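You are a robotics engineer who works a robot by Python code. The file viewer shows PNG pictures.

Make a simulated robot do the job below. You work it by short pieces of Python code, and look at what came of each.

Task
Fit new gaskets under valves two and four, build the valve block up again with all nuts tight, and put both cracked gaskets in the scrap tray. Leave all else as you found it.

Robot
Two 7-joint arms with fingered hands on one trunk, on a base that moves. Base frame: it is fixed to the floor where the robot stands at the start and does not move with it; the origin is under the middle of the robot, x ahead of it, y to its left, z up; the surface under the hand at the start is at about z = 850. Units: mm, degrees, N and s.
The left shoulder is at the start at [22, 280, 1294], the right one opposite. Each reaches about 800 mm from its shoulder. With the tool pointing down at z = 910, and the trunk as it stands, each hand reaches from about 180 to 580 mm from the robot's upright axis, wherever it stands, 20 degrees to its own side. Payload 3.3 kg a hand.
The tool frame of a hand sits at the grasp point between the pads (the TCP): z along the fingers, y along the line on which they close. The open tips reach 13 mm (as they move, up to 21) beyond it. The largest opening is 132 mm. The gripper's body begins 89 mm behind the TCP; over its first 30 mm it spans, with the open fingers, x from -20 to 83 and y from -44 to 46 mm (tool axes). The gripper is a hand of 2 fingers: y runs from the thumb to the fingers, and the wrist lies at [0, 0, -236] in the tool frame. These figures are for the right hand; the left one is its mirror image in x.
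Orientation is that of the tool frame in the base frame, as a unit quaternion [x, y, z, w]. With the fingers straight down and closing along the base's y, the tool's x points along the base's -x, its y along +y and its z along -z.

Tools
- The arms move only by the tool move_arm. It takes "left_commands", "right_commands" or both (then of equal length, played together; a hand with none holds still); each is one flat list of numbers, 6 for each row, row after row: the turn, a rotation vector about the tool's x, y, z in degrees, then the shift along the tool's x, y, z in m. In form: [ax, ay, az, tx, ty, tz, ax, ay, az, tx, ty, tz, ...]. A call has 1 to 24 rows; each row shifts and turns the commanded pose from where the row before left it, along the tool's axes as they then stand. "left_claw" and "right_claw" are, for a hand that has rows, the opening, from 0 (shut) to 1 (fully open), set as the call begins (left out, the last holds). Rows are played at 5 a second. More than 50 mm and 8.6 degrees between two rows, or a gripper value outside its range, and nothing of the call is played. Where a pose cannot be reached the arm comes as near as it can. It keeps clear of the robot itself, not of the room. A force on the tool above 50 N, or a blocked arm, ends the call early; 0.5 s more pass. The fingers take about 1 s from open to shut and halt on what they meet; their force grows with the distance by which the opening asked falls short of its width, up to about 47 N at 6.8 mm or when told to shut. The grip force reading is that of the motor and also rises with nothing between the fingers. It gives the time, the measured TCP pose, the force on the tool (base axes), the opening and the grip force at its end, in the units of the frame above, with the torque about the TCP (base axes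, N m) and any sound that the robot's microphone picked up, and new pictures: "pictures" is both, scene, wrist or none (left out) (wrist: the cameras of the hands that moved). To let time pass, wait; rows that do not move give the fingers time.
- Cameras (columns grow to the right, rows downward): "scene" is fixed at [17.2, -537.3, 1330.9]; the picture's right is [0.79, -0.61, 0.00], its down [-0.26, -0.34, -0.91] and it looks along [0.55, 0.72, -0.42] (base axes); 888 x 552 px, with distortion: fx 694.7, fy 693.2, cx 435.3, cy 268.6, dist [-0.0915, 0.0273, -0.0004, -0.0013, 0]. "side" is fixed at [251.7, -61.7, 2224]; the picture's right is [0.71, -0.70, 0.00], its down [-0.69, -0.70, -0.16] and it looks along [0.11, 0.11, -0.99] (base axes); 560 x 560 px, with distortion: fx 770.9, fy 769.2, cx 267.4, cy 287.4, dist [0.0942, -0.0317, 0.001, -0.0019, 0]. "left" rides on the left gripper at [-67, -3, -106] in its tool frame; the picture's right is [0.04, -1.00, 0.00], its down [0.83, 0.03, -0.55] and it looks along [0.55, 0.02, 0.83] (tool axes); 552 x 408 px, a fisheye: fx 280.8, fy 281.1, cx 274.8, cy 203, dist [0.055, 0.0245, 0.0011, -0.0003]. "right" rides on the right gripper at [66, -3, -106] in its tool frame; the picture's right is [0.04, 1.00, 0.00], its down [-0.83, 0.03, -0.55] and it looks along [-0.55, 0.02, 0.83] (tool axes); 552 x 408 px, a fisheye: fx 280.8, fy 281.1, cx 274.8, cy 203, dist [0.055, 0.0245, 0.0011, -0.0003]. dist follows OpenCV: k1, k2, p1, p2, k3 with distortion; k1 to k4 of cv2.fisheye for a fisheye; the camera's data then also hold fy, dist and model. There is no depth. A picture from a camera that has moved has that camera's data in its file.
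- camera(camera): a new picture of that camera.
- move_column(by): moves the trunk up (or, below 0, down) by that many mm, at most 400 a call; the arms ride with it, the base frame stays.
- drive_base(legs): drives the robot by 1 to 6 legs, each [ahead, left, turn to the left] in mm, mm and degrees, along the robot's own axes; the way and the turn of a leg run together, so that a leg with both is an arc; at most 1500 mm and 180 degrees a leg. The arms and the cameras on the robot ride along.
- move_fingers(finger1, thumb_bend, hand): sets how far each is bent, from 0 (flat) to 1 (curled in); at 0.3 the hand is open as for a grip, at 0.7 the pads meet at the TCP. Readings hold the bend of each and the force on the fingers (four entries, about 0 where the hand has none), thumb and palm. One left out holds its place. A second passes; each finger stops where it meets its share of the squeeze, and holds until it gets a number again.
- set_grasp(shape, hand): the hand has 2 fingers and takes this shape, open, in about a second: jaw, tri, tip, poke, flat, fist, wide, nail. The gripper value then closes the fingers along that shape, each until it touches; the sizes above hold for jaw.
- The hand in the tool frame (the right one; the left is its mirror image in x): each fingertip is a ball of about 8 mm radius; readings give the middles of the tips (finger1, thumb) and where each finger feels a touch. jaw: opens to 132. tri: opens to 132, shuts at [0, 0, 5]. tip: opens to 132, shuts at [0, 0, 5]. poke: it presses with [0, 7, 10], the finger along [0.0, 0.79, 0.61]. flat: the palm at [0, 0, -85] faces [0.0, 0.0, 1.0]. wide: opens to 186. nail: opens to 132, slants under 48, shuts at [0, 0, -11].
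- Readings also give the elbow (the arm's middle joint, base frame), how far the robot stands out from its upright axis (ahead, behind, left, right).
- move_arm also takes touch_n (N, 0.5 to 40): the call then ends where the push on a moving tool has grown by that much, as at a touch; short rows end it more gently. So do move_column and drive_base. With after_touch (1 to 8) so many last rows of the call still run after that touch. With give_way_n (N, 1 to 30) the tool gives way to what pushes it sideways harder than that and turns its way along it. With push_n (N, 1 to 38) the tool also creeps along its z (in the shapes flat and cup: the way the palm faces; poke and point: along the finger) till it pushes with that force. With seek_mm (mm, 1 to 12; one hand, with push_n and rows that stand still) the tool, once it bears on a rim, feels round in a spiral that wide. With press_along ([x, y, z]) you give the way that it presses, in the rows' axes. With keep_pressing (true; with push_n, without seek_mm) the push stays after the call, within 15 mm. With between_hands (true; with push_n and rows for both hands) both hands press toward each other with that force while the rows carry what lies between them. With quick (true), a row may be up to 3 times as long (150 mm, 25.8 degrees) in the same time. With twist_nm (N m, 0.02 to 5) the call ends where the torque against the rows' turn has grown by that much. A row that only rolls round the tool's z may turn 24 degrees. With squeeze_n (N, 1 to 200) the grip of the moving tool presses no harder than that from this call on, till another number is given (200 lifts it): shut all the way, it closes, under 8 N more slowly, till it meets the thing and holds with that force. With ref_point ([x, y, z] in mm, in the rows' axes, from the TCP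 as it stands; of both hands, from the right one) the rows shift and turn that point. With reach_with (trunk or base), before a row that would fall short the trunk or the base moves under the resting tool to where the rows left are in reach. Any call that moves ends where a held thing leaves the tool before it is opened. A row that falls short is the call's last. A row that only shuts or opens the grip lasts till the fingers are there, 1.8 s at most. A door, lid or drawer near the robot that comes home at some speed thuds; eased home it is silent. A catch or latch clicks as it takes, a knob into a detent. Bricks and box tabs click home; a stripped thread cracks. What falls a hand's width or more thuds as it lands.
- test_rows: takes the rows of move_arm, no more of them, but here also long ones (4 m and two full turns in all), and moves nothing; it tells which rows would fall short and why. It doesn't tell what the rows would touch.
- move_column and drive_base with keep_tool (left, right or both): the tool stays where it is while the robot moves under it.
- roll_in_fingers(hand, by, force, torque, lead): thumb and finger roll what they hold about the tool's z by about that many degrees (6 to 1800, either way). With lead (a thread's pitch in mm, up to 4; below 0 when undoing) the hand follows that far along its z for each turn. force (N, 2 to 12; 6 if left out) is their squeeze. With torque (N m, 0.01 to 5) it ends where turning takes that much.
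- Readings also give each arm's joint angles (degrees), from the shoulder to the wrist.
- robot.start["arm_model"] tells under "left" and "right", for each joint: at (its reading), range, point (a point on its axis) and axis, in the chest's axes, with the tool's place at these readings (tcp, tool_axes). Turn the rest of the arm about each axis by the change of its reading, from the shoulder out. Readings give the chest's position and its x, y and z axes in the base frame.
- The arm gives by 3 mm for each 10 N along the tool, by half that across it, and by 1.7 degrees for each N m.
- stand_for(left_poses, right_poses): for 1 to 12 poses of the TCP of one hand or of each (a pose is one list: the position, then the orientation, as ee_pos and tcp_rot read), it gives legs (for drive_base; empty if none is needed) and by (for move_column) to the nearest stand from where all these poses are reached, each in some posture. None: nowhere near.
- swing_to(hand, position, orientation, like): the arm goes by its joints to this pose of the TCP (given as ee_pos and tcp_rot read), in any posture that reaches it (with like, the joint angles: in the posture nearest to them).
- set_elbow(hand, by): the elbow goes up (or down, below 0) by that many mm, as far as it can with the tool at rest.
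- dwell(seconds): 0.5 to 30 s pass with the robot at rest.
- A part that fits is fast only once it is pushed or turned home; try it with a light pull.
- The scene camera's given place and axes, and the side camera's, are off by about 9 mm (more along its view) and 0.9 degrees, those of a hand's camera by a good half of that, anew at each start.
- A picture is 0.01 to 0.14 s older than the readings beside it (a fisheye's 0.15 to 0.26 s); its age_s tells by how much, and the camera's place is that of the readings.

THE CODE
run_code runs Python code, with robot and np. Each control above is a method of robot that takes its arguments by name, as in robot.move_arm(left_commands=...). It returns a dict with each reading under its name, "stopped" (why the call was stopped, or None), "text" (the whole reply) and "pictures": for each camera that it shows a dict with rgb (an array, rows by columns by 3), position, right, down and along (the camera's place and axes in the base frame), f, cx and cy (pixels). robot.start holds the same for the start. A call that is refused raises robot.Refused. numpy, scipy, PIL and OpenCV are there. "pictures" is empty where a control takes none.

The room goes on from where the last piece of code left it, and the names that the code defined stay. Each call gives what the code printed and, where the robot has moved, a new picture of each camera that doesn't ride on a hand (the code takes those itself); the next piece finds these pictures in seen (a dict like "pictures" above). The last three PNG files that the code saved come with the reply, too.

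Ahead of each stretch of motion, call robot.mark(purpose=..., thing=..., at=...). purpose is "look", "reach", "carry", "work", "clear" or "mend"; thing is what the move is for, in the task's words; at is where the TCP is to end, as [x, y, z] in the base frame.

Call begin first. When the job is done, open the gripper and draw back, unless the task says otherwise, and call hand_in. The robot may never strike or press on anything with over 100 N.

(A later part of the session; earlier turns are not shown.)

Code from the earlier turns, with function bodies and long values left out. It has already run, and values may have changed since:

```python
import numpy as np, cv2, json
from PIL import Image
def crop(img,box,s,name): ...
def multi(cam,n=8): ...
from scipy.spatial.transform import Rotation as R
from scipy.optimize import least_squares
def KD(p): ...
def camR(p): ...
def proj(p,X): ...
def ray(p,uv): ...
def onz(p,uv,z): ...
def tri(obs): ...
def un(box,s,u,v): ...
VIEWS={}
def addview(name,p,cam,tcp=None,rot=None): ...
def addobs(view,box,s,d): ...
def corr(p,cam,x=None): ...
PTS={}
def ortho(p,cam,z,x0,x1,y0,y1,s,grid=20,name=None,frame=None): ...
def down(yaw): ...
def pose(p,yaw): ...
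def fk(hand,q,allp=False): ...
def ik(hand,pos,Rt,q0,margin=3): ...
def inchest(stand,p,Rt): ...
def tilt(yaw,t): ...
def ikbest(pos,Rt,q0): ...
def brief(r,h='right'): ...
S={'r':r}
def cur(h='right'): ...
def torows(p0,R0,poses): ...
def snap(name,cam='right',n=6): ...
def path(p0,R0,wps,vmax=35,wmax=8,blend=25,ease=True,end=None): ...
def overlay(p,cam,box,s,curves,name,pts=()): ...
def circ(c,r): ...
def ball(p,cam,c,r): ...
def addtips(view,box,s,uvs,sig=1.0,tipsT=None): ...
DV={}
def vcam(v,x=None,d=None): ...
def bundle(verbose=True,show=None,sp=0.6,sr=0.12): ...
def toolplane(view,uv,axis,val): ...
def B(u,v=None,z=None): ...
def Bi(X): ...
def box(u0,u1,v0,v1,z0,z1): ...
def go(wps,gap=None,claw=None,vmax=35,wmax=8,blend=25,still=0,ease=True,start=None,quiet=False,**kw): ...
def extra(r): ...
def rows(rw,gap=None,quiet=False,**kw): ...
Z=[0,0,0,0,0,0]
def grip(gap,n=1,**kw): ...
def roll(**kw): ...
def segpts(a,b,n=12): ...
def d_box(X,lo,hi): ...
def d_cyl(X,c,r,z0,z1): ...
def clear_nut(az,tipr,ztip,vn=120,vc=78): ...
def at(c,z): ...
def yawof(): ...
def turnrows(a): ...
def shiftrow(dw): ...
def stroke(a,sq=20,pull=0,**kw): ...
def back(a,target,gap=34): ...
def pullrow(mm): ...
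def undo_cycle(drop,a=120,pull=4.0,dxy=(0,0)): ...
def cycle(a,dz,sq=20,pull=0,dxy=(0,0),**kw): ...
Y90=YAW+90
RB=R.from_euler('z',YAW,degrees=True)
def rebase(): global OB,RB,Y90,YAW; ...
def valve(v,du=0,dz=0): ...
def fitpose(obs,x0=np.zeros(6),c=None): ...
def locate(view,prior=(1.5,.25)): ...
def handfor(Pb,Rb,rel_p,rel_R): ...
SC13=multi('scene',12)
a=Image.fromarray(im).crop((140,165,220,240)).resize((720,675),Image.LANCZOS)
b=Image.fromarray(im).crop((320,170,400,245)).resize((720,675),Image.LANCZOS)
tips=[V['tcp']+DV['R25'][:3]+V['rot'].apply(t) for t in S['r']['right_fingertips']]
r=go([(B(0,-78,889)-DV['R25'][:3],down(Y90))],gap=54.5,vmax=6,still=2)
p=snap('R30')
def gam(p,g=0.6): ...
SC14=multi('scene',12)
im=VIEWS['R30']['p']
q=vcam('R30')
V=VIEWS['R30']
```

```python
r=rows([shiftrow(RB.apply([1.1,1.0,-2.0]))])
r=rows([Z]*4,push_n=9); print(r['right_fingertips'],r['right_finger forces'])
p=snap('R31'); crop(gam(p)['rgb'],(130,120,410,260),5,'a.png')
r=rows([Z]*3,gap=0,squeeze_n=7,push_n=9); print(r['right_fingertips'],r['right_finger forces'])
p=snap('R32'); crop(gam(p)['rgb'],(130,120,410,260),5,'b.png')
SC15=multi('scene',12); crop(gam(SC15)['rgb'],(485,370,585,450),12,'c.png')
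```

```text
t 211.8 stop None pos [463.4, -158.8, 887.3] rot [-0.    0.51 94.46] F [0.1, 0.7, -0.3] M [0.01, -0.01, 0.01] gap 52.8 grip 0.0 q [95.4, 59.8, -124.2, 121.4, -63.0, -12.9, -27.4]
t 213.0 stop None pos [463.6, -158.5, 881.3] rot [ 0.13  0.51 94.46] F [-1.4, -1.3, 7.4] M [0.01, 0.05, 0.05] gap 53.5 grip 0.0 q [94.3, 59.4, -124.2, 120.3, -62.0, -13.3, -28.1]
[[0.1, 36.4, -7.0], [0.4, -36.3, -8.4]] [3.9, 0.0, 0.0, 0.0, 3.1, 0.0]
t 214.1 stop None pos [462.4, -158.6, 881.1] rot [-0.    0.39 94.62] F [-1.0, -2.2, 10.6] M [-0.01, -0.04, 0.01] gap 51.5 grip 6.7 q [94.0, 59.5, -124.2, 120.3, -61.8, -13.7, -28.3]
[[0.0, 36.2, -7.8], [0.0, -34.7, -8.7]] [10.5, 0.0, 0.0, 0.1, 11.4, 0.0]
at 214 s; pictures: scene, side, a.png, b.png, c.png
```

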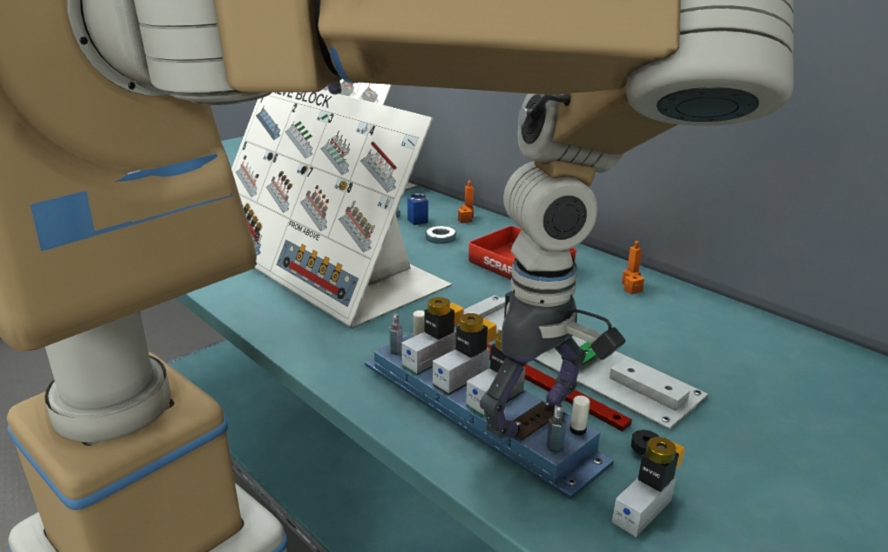

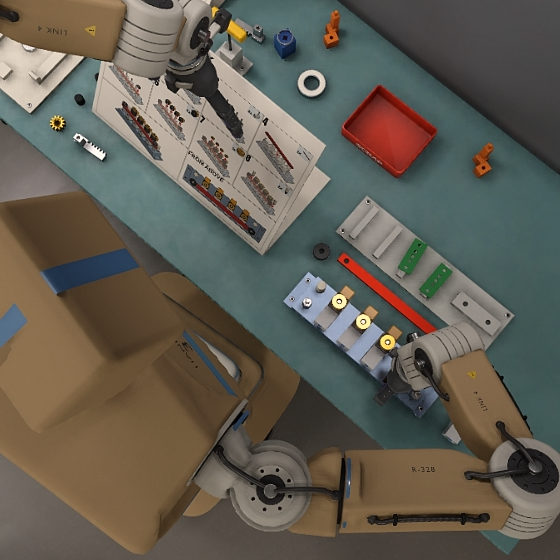

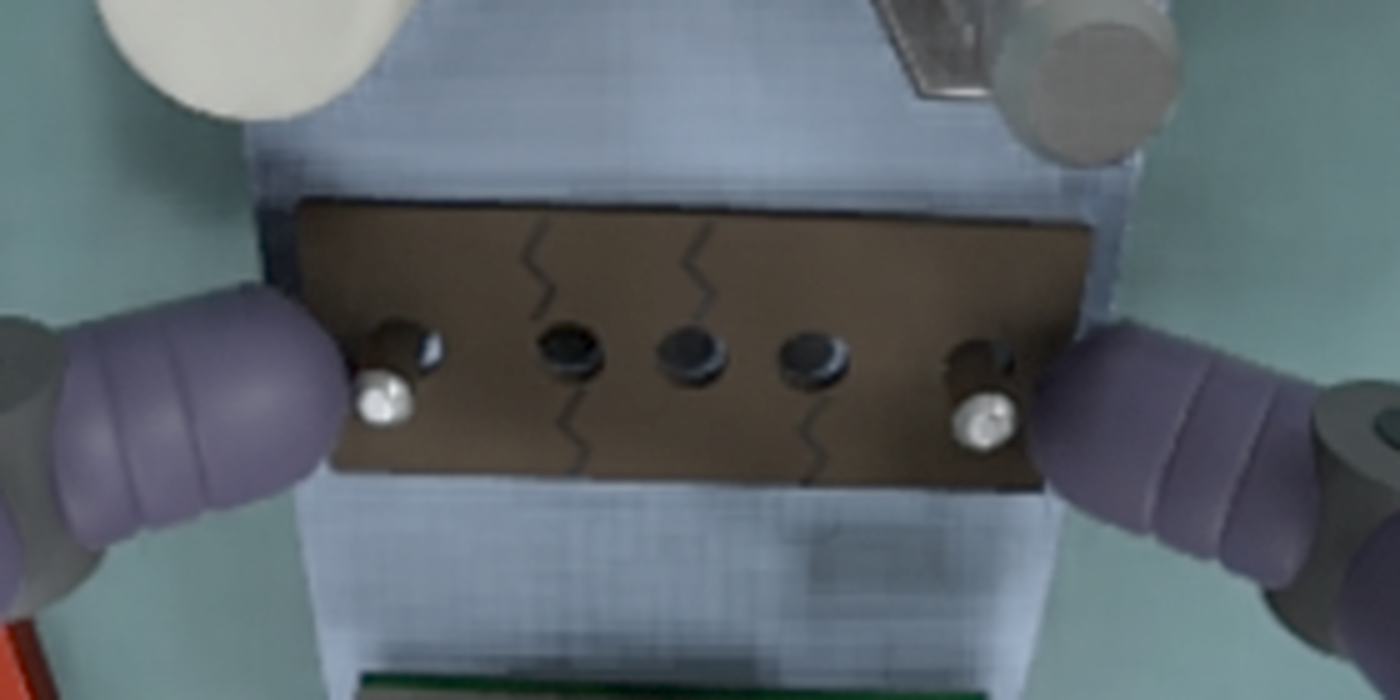

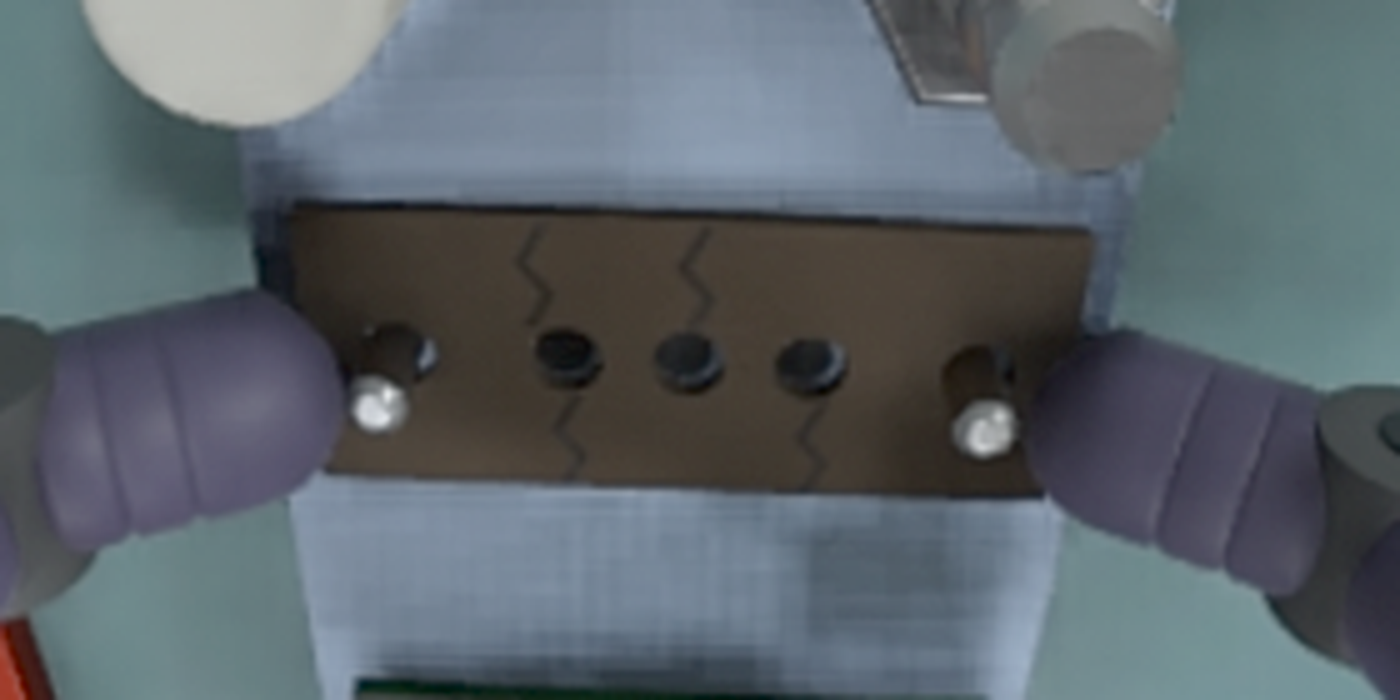

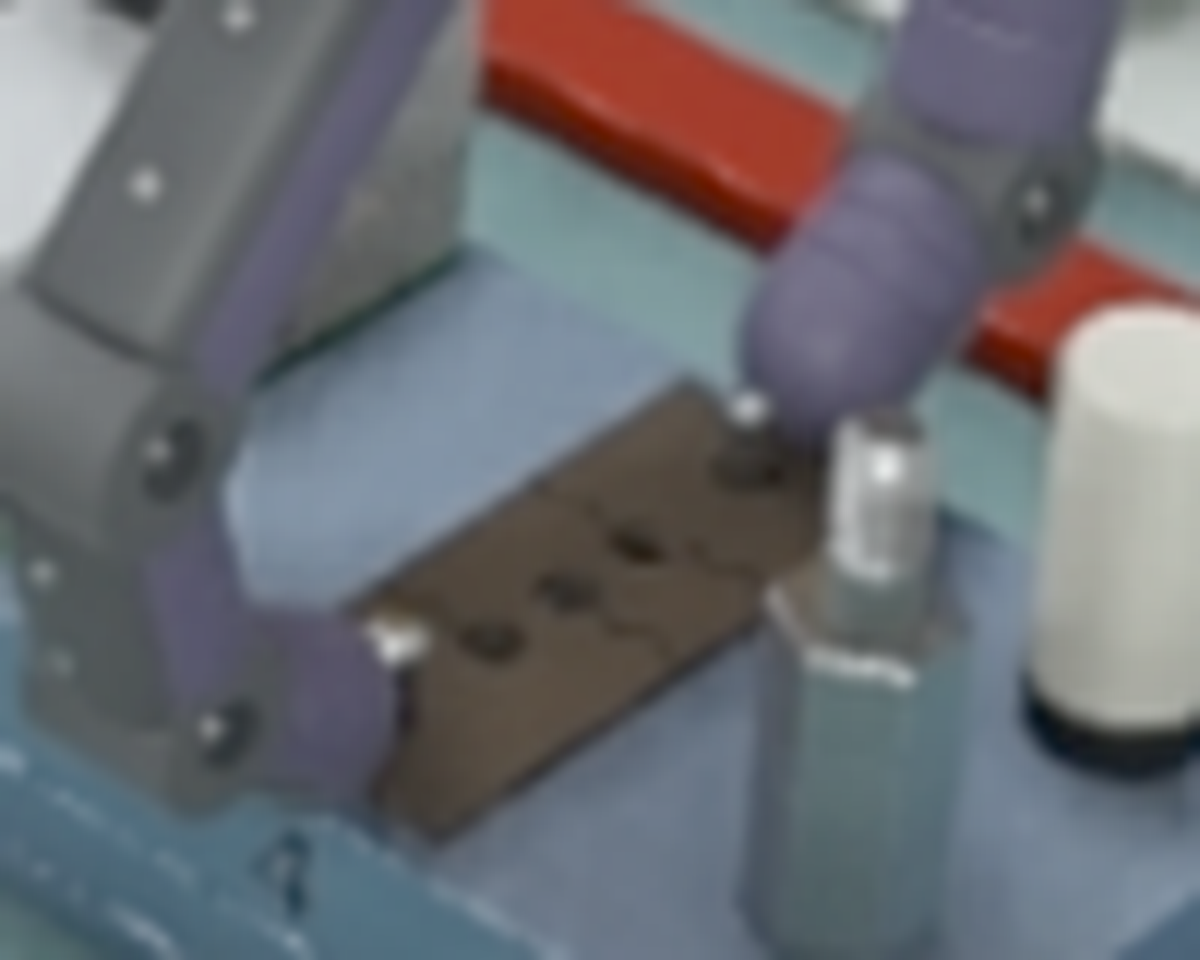

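```python
robot.mark(purpose='carry',thing='cracked gasket of valve four',at=[752,140,875])
r=rows([pullrow(5),pullrow(8),pullrow(8),Z]); print(r['right_fingertips'],r['right_finger forces'])
p=snap('R33'); crop(gam(p)['rgb'],(130,120,410,260),5,'a.png')
SC16=multi('scene',12); crop(gam(SC16)['rgb'],(485,360,585,450),12,'c.png')
```

```text
t 215.2 stop None pos [463.8, -157.4, 897.8] rot [ 0.13  0.39 94.62] F [-0.7, 0.5, -0.1] M [-0.02, 0.04, -0.03] gap 52.4 grip 7.1 q [97.0, 60.4, -123.0, 122.7, -65.2, -11.6, -26.3]
[[0.2, 34.4, -8.3], [-0.2, -35.1, -7.9]] [6.2, 0.1, 0.0, 0.0, 6.4, 0.0]
at 215 s; pictures: scene, side, a.png, c.png
```

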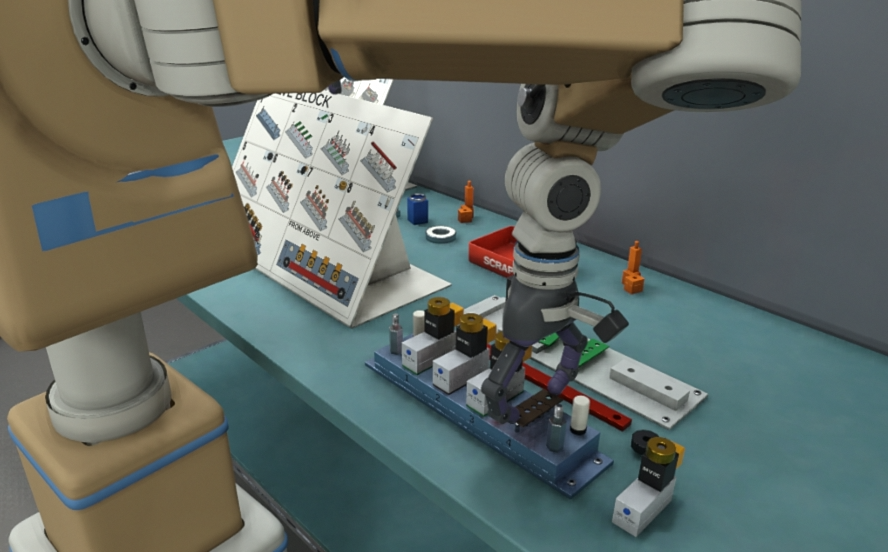

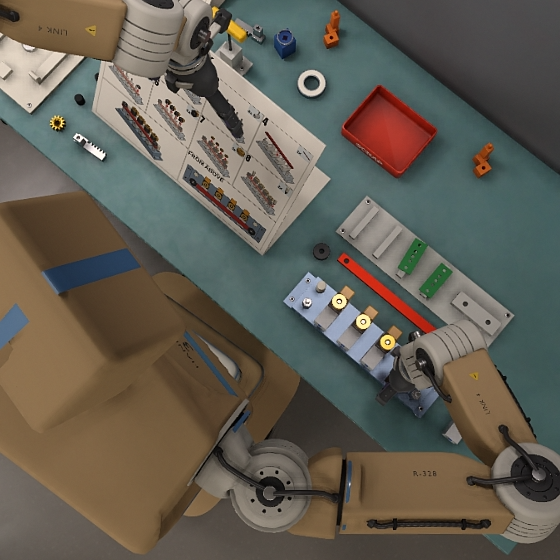

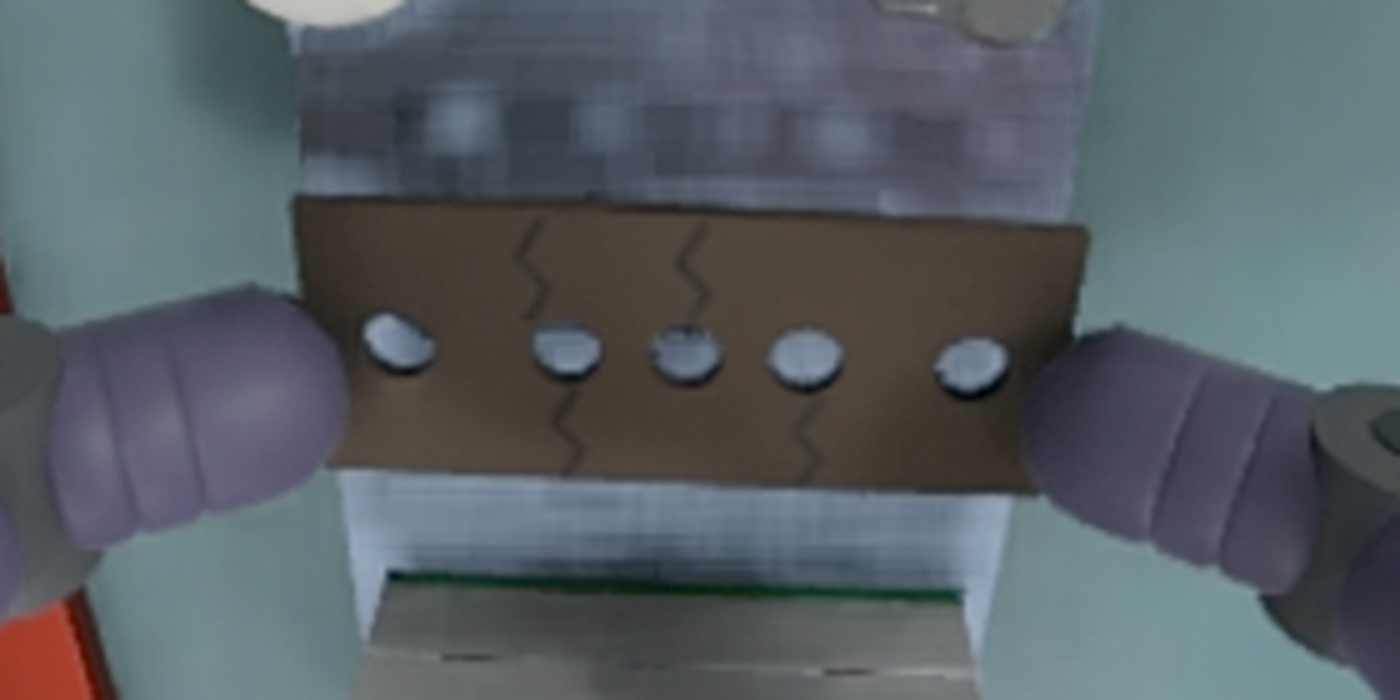

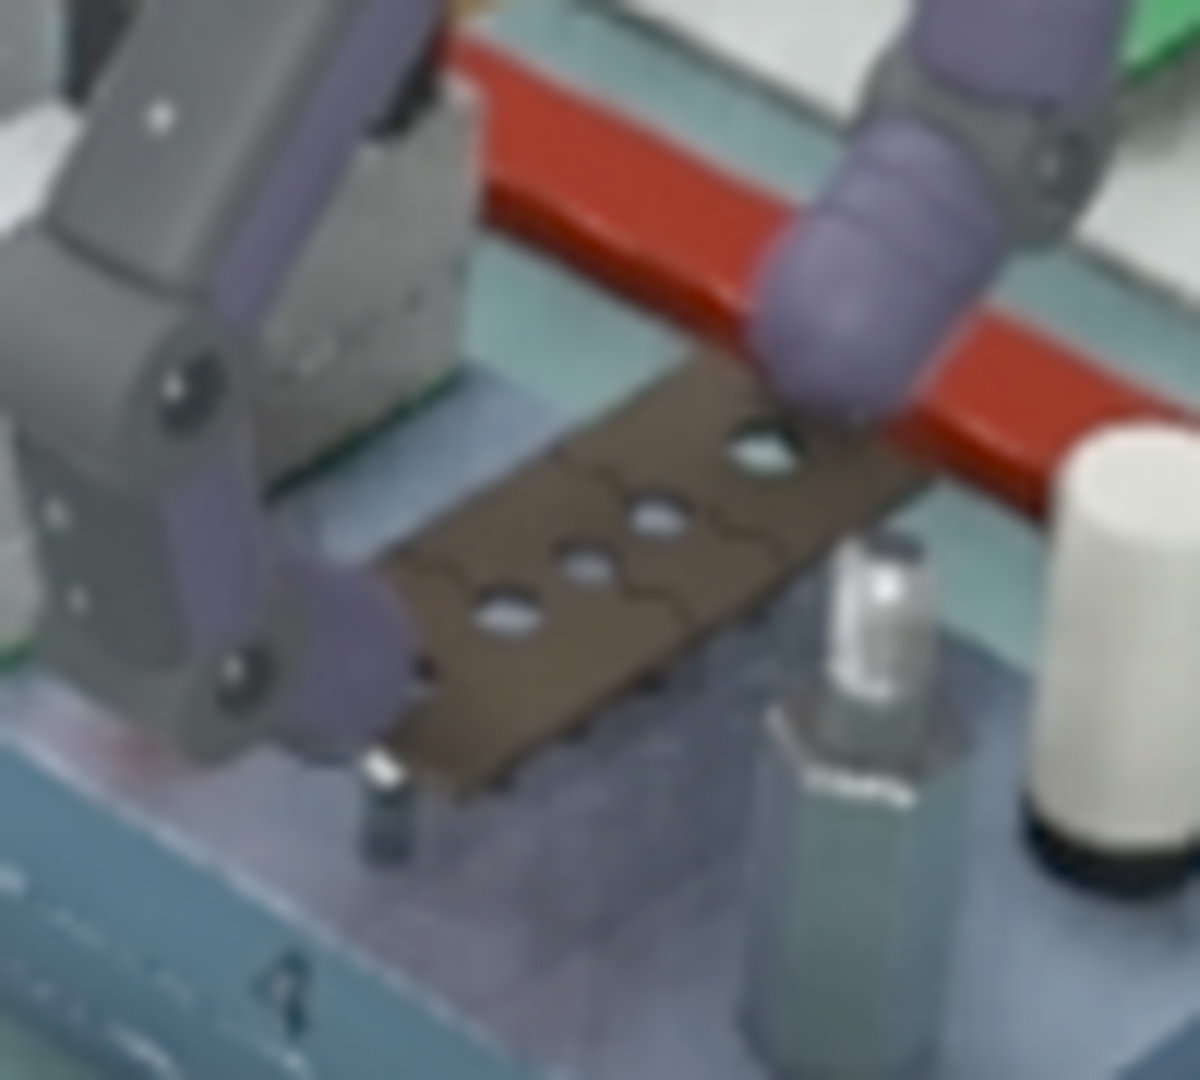

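```python
SD=multi('side'); SC=multi('scene')
crop(SD['rgb'],(330,70,450,190),7,'a.png'); crop(SC['rgb'],(455,215,590,295),7,'b.png')
p0,R0=cur()
SCR=(np.array([763,146,882.]),tilt(45,35))
w=[(B(0,-78,985),down(Y90)),([690,75,975],tilt(52,27)),SCR]
print(robot.test_rows(right_commands=torows(p0,R0,w))['text'])
def armclear(p,Rt):
    r=S['r']; C=np.array(r['chest axes']).T; c=np.array(r['chest position'])
    q,e=ik('right',C.T@(np.array(p,float)-c),C.T@Rt.as_matrix(),[85,0,-135,40,-45,25,30],1)
    T_,A,pts,_=fk('right',q,True); W=pts@C.T+c
    edge=np.linspace([447,167,853],[592,171,1115],30); edge=np.r_[edge,np.linspace([592,171,1115],[570,470,1115],30)]
    chain=np.r_[np.linspace(W[3],W[5],15),np.linspace(W[5],p,15)]
    return q.round(0),round(e,1),W[3].round(0),W[5].round(0),np.linalg.norm(chain[:,None]-edge[None],axis=2).min().round(0)
for a in w[1:]: print(armclear(*a))
```

```text
every row is in reach
right fingertips at the last pose, as now bent (base frame): [[734.0, 167.0, 890.0], [784.0, 117.0, 890.0]]
(array([ 102.,   25., -125.,   81.,  -35.,    7.,   19.]), np.float64(0.3), array([ 480., -171., 1331.]), array([ 624.,  -10., 1186.]), np.float64(157.0))
(array([  80.,    3., -128.,   38.,  -20.,   13.,   20.]), np.float64(0.0), array([ 474.,  -63., 1222.]), array([ 667.,   50., 1076.]), np.float64(146.0))
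at 215 s; pictures: scene, side, a.png, b.png
```

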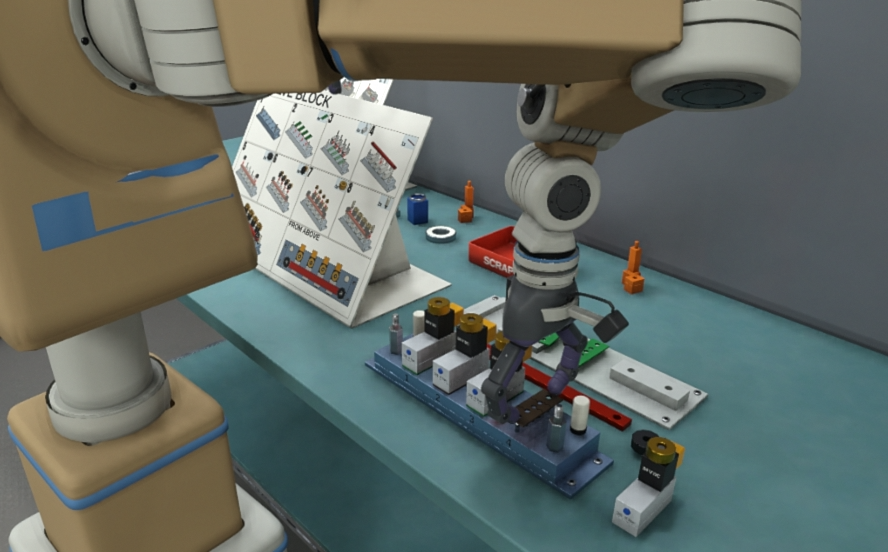

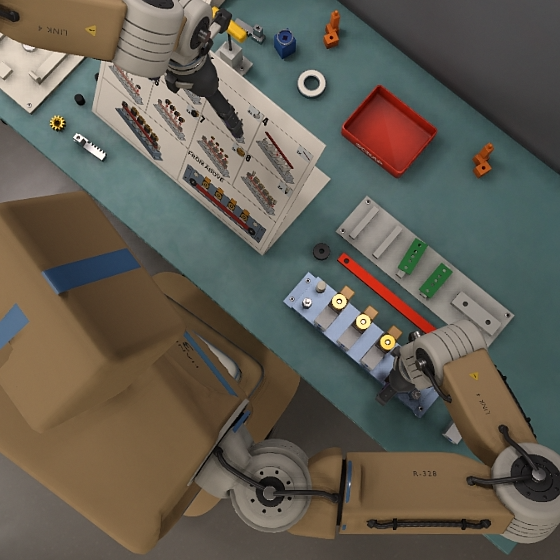

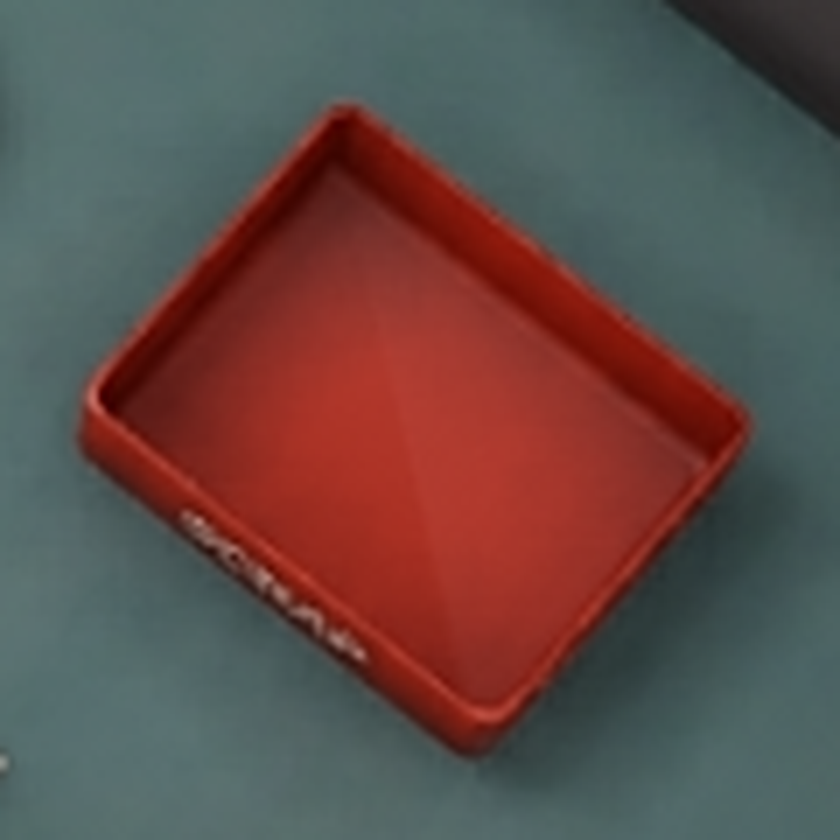

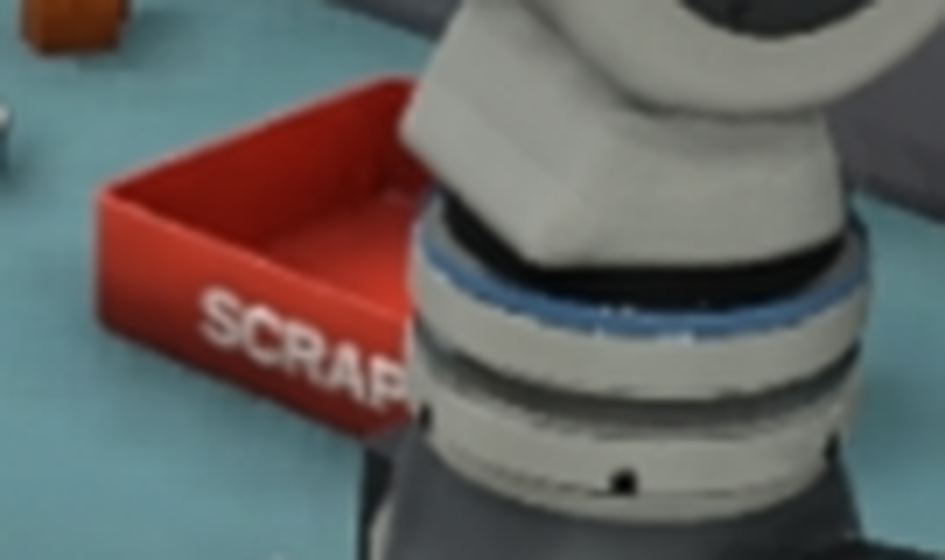

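```python
cd=corr(SD,'side'); C=onz(cd,[un((330,70),7,*c) for c in [(343,97),(757,422),(484,732),(78,394)]],885); print(C, Bi(C))
rim=np.concatenate([np.linspace(C[i],C[(i+1)%4],40) for i in range(4)]); rim=np.r_[rim,rim-[0,0,8],rim-[0,0,16]]
def fingerpts(p,Rt,extra=0):
    L=[]
    for s in(1,-1):
        L+=list(np.linspace([0,s*(35+extra),-8],[0,s*(53+extra*.3),-20],6))+list(np.linspace([0,s*(53+extra*.3),-20],[0,s*62,-52],8))
    return Rt.apply(np.array(L))+p
best=[]
for x_ in range(755,785,5):
  for y_ in range(135,170,5):
    for yw,tl in((45,35),(35,35),(30,35)):
        p=np.array([x_,y_,880.]); cl=np.linalg.norm(fingerpts(p,tilt(yw,tl))[:,None]-rim[None],axis=2).min()-10
        if cl>7:
            a=armclear(p,tilt(yw,tl)); best.append((round(cl,1),x_,y_,yw,a[1],a[0][3],a[4]))
print(sorted([b for b in best if b[4]<1 and b[6]>115],reverse=True)[:8])
```

```text
[[814.   233.19 885.  ]
 [826.01  96.2  885.  ]
 [716.92  87.88 885.  ]
 [707.78 224.95 885.  ]] [[380.57 283.81 885.  ]
 [381.51 146.3  885.  ]
 [272.11 146.79 885.  ]
 [274.03 284.16 885.  ]]
[(np.float64(12.6), 775, 165, 45, np.float64(0.3), np.float64(12.0), np.float64(127.0)), (np.float64(12.3), 775, 160, 45, np.float64(0.3), np.float64(13.0), np.float64(131.0)), (np.float64(8.7), 775, 155, 45, np.float64(0.2), np.float64(18.0), np.float64(137.0)), (np.float64(8.5), 770, 165, 45, np.float64(0.1), np.float64(20.0), np.float64(128.0)), (np.float64(8.3), 770, 160, 45, np.float64(0.3), np.float64(24.0), np.float64(133.0)), (np.float64(8.0), 770, 155, 45, np.float64(0.2), np.float64(27.0), np.float64(138.0))]
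at 215 s; pictures: none, as the robot has not moved
```

```python
SCR=(np.array([770,156,881.]),tilt(45,36)); SCRup=(np.array([735,120,965.]),tilt(47,34))
p0,R0=cur()
w=[(B(0,-78,990),down(Y90)),SCRup,(SCR[0]+[-4,-4,14],SCR[1])]
print(robot.test_rows(right_commands=torows(p0,R0,w+[SCR]))['text'])
robot.mark(purpose='carry',thing='cracked gasket of valve four',at=list(SCR[0]))
r=go(w,vmax=34,blend=35)
r=go([SCR],vmax=6,ease=False,touch_n=4)
p=snap('R34'); crop(p['rgb'],(0,0,552,408),2,'a.png')
SC=multi('scene'); crop(SC['rgb'],(400,150,620,310),5,'b.png')
```

```text
every row is in reach
right fingertips at the last pose, as now bent (base frame): [[741.0, 177.0, 889.0], [791.0, 127.0, 889.0]]
t 220.0 stop None pos [764.2, 149.6, 898.4] rot [ 14.23 -34.31  43.76] F [0.4, -0.3, -1.0] M [0.02, 0.02, 0.0] gap 52.4 grip 7.1 q [77.1, 9.5, -104.8, 43.3, -32.3, 2.0, 1.8]
t 222.0 stop None pos [770.9, 156.2, 878.8] rot [ 14.22 -34.3   43.39] F [-0.7, 0.6, 0.6] M [0.03, 0.02, 0.0] gap 52.4 grip 6.6 q [74.9, 2.8, -110.6, 30.9, -28.5, 8.9, 3.6]
at 222 s; pictures: scene, side, a.png, b.png
```

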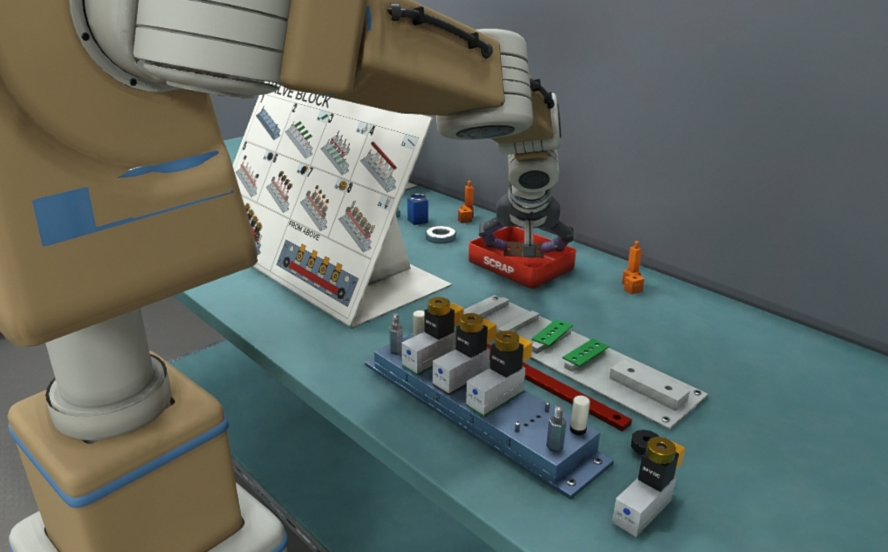

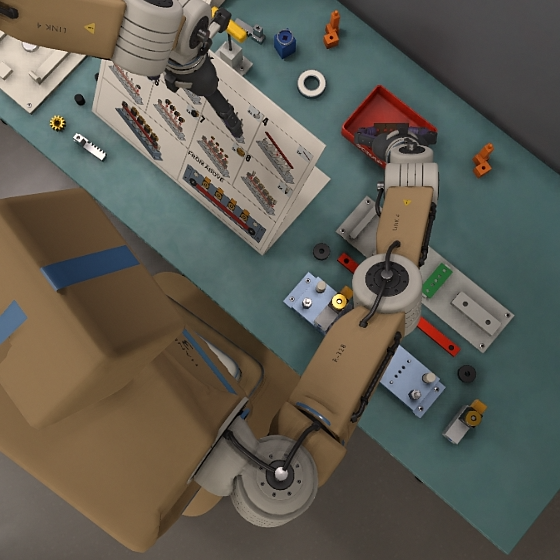

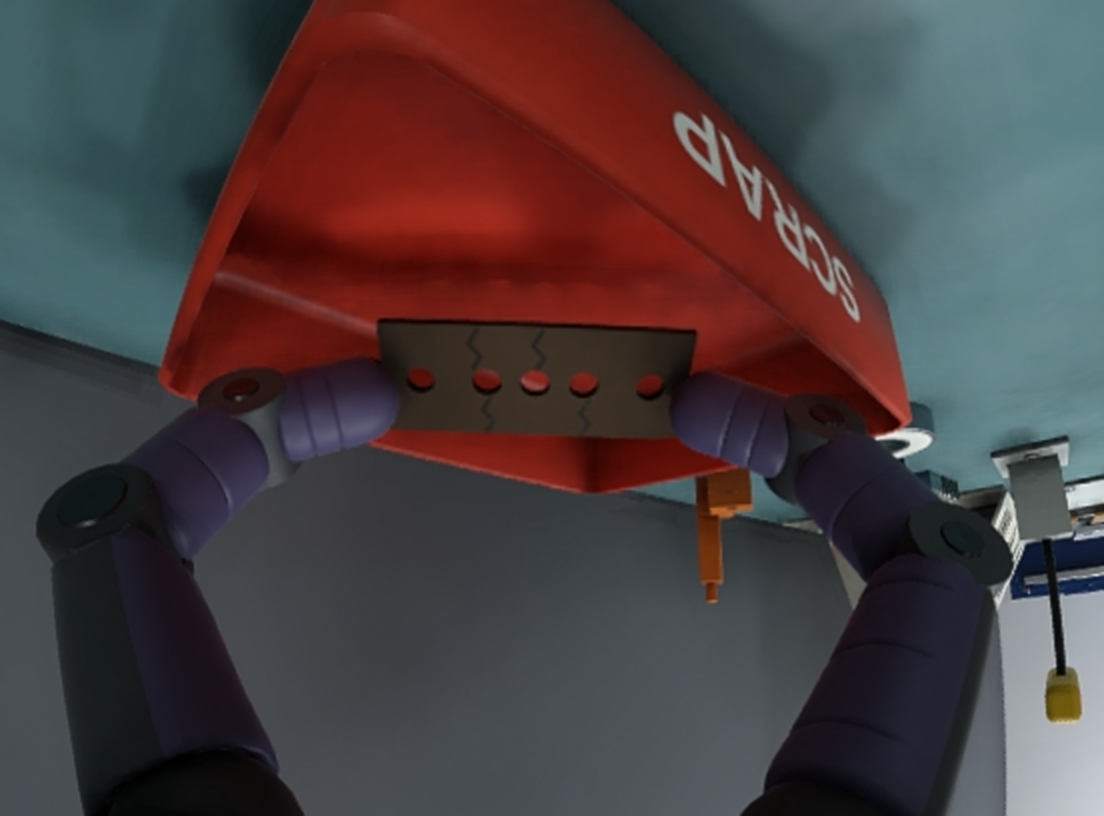

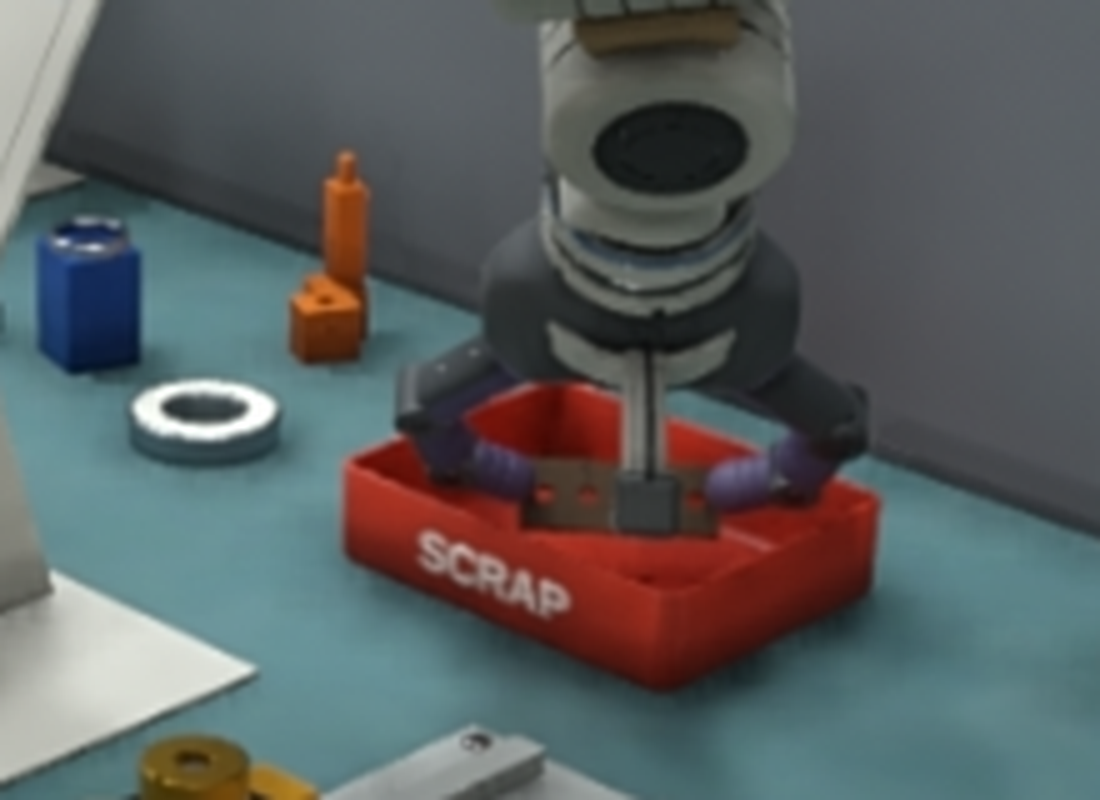

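```python
robot.mark(purpose='clear',thing='cracked gasket of valve four',at=list(SCRup[0]))
r=grip(59,n=1)
GB=(PTS['gB0']+PTS['gB4'])/2; a=PTS['gB4']-PTS['gB0']; yB=np.degrees(np.arctan2(a[1],a[0])); print(GB,yB)
robot.mark(purpose='reach',thing='new gasket',at=list(at(GB,866)))
p0,R0=cur()
r=go([(p0+[-22,-22,55],R0),(at(GB,945),down(yB+90)),(at(GB,882),down(yB+90))],gap=54.5,vmax=32,blend=35,still=1); print(r['right_fingertips'])
p=snap('R35'); crop(gam(p,.8)['rgb'],(130,60,410,260),5,'a.png')
SD=multi('side'); crop(SD['rgb'],(330,70,450,190),5,'b.png')
```

```text
t 223.0 stop None pos [770.9, 156.2, 878.9] rot [ 14.22 -34.3   43.39] F [0.0, 0.3, -1.3] M [0.0, 0.0, -0.01] gap 58.8 grip 0.0 q [74.9, 2.8, -110.7, 30.8, -28.5, 9.0, 3.6]
   tips [[-0.3, 37.7, -2.9], [0.7, -38.5, -4.1]] [0.0, 0.0, 0.0, 0.0, 0.0, 0.0]
[628.46 -91.98 866.86] 4.528310909122109
t 226.8 stop None pos [628.1, -90.7, 884.1] rot [ 0.13  0.51 94.46] F [-0.5, 0.7, -0.1] M [0.0, -0.02, -0.02] gap 54.0 grip 0.0 q [94.2, 29.1, -127.0, 73.2, -57.2, 12.7, -38.3]
[[-0.3, 36.3, -7.3], [0.2, -35.6, -6.7]]
at 227 s; pictures: scene, side, a.png, b.png
```

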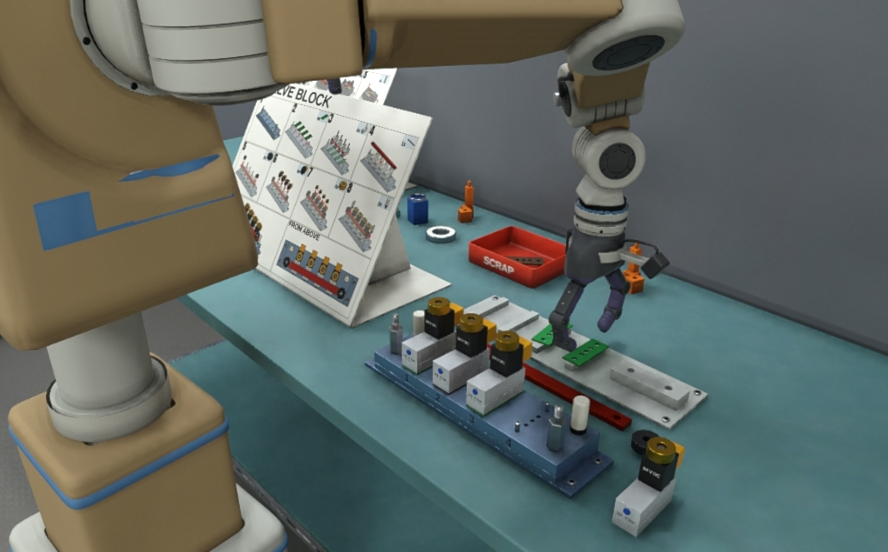

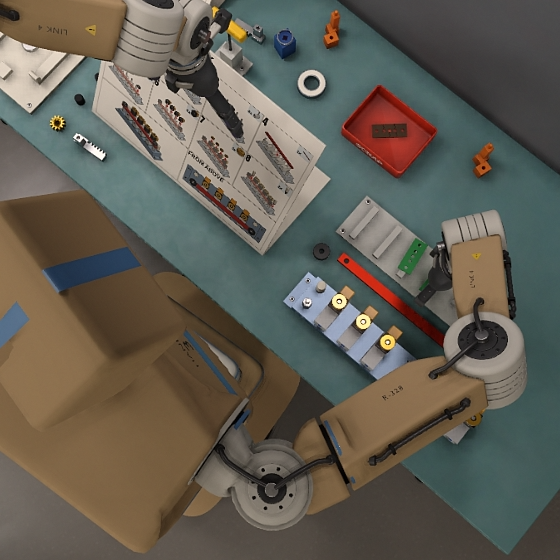

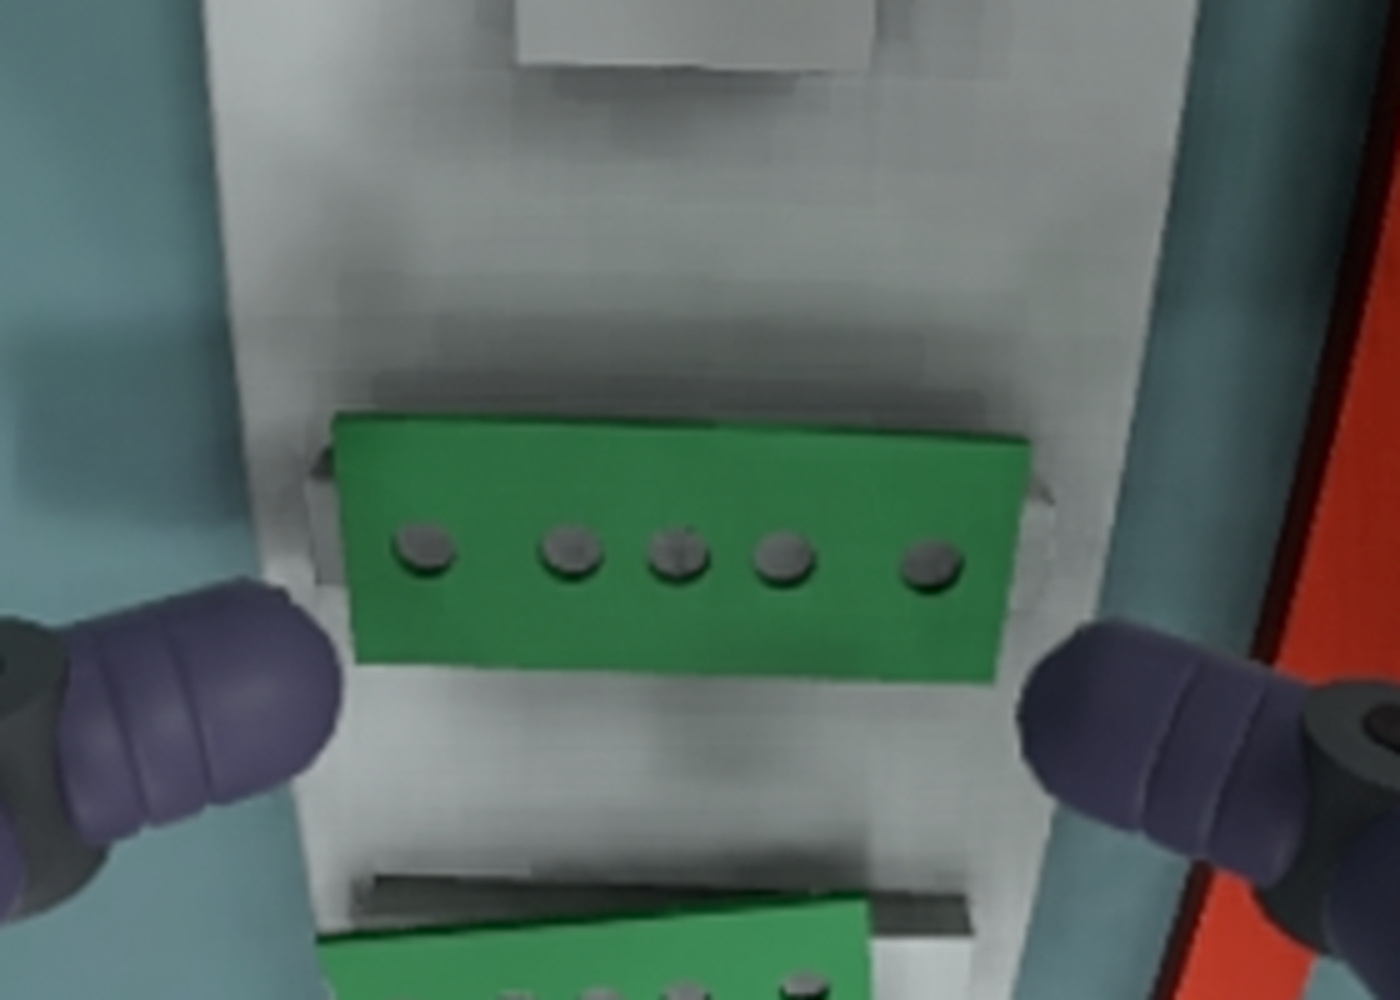

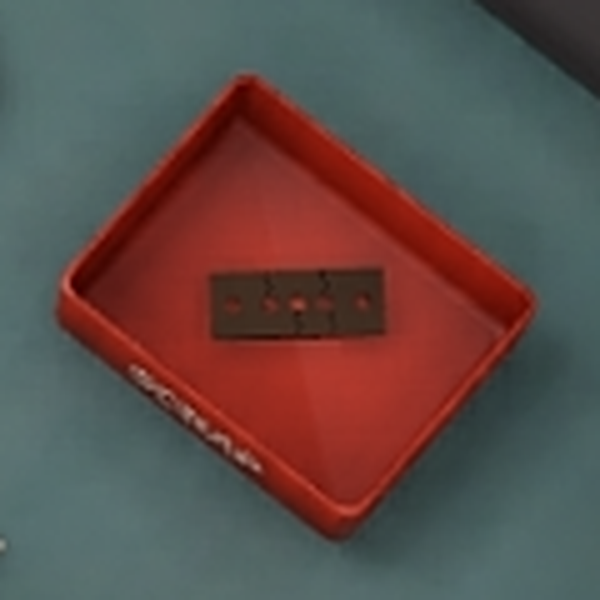

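```python
def toolcam(view):
    V=VIEWS[view]; q=dict(corr(V['p'],V['cam'])); Ri=V['rot'].inv()
    q['position']=Ri.apply(q['position']-V['tcp'])
    for k in('right','down','along'): q[k]=Ri.apply(q[k])
    return q
GL,GW=31.65,12.6
GM=dict(a=(GW,-GL),b=(GW,GL),c=(-GW,GL),d=(-GW,-GL),h0=(0,-24),h1=(0,-10),h2=(0,0),h3=(0,10),h4=(0,24))
def gasket_tool(view,box,s,d,free=False):
    q=toolcam(view); X=np.array([[*GM[k],0] for k in d],float); U=np.array([un(box,s,*d[k]) for k in d])
    def f(x):
        Rg=R.from_rotvec(np.radians(x[3:])); return np.r_[(proj(q,Rg.apply(X)+x[:3])-U).ravel(),x[3:5]*(0.02 if free else 1)]
    s_=least_squares(f,[0,0,5,0,0,0]); print(view,'gasket top centre in tool',s_.x[:3],'rot',s_.x[3:],'rms',np.sqrt((s_.fun**2).mean()).round(2)); return s_.x
g33=gasket_tool('R33',(130,120),5,dict(a=(293,204),b=(1089,234),c=(1039,493),d=(328,466),h0=(398,344),h1=(566,351),h2=(686,355),h3=(806,360),h4=(971,367)))
g30=gasket_tool('R30',(130,120),5,dict(a=(301,180),b=(1054,208),c=(1008,453),h1=(558,320),h2=(671,323),h3=(787,328)))
g31=gasket_tool('R31',(130,120),5,dict(a=(297,207),b=(1093,233),c=(1043,490),d=(332,469),h1=(570,352),h2=(691,356),h3=(813,361)))
g35=gasket_tool('R35',(130,60),5,dict(a=(333,419),b=(1030,445),c=(995,684),d=(356,663),h0=(425,549),h1=(571,552),h2=(678,555),h3=(783,559),h4=(931,566)))
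```

```text
R33 gasket top centre in tool [ 0.03 -1.32 -2.1 ] rot [-0.16 -0.23 -0.2 ] rms 0.22
R30 gasket top centre in tool [-0.77  0.06  5.15] rot [ 0.13  0.06 -0.28] rms 0.17
R31 gasket top centre in tool [ 0.58  0.33 -0.99] rot [ 0.12 -0.13 -0.54] rms 0.14
R35 gasket top centre in tool [ 1.1  -1.28 17.25] rot [-0.   -0.37 -0.31] rms 0.26
at 227 s; pictures: none, as the robot has not moved
```

```python
n1=toolplane('R35',un((130,60),5,292,595),2,2.5); n2=toolplane('R35',un((130,60),5,1062,640),2,2.5); print(n1,n2)
dy=g35[1]-(n1[1]+n2[1])/2; print(dy)
r=rows([[0,0,0,g35[0]/2000,dy/2000,.008],[0,0,0,g35[0]/2000,dy/2000,.006],Z])
p=snap('R36'); crop(gam(p,.8)['rgb'],(130,120,410,260),5,'a.png')
```

```text
[  3.68 -33.76   2.5 ] [ 2.24 32.04  2.5 ]
-0.4219540096257912
t 227.6 stop None pos [628.5, -91.0, 869.3] rot [-0.    0.51 94.46] F [-0.2, 0.8, -0.3] M [0.02, 0.02, 0.02] gap 54.0 grip 0.1 q [92.1, 28.5, -127.2, 71.4, -55.8, 12.2, -38.8]
at 228 s; pictures: scene, side, a.png
```

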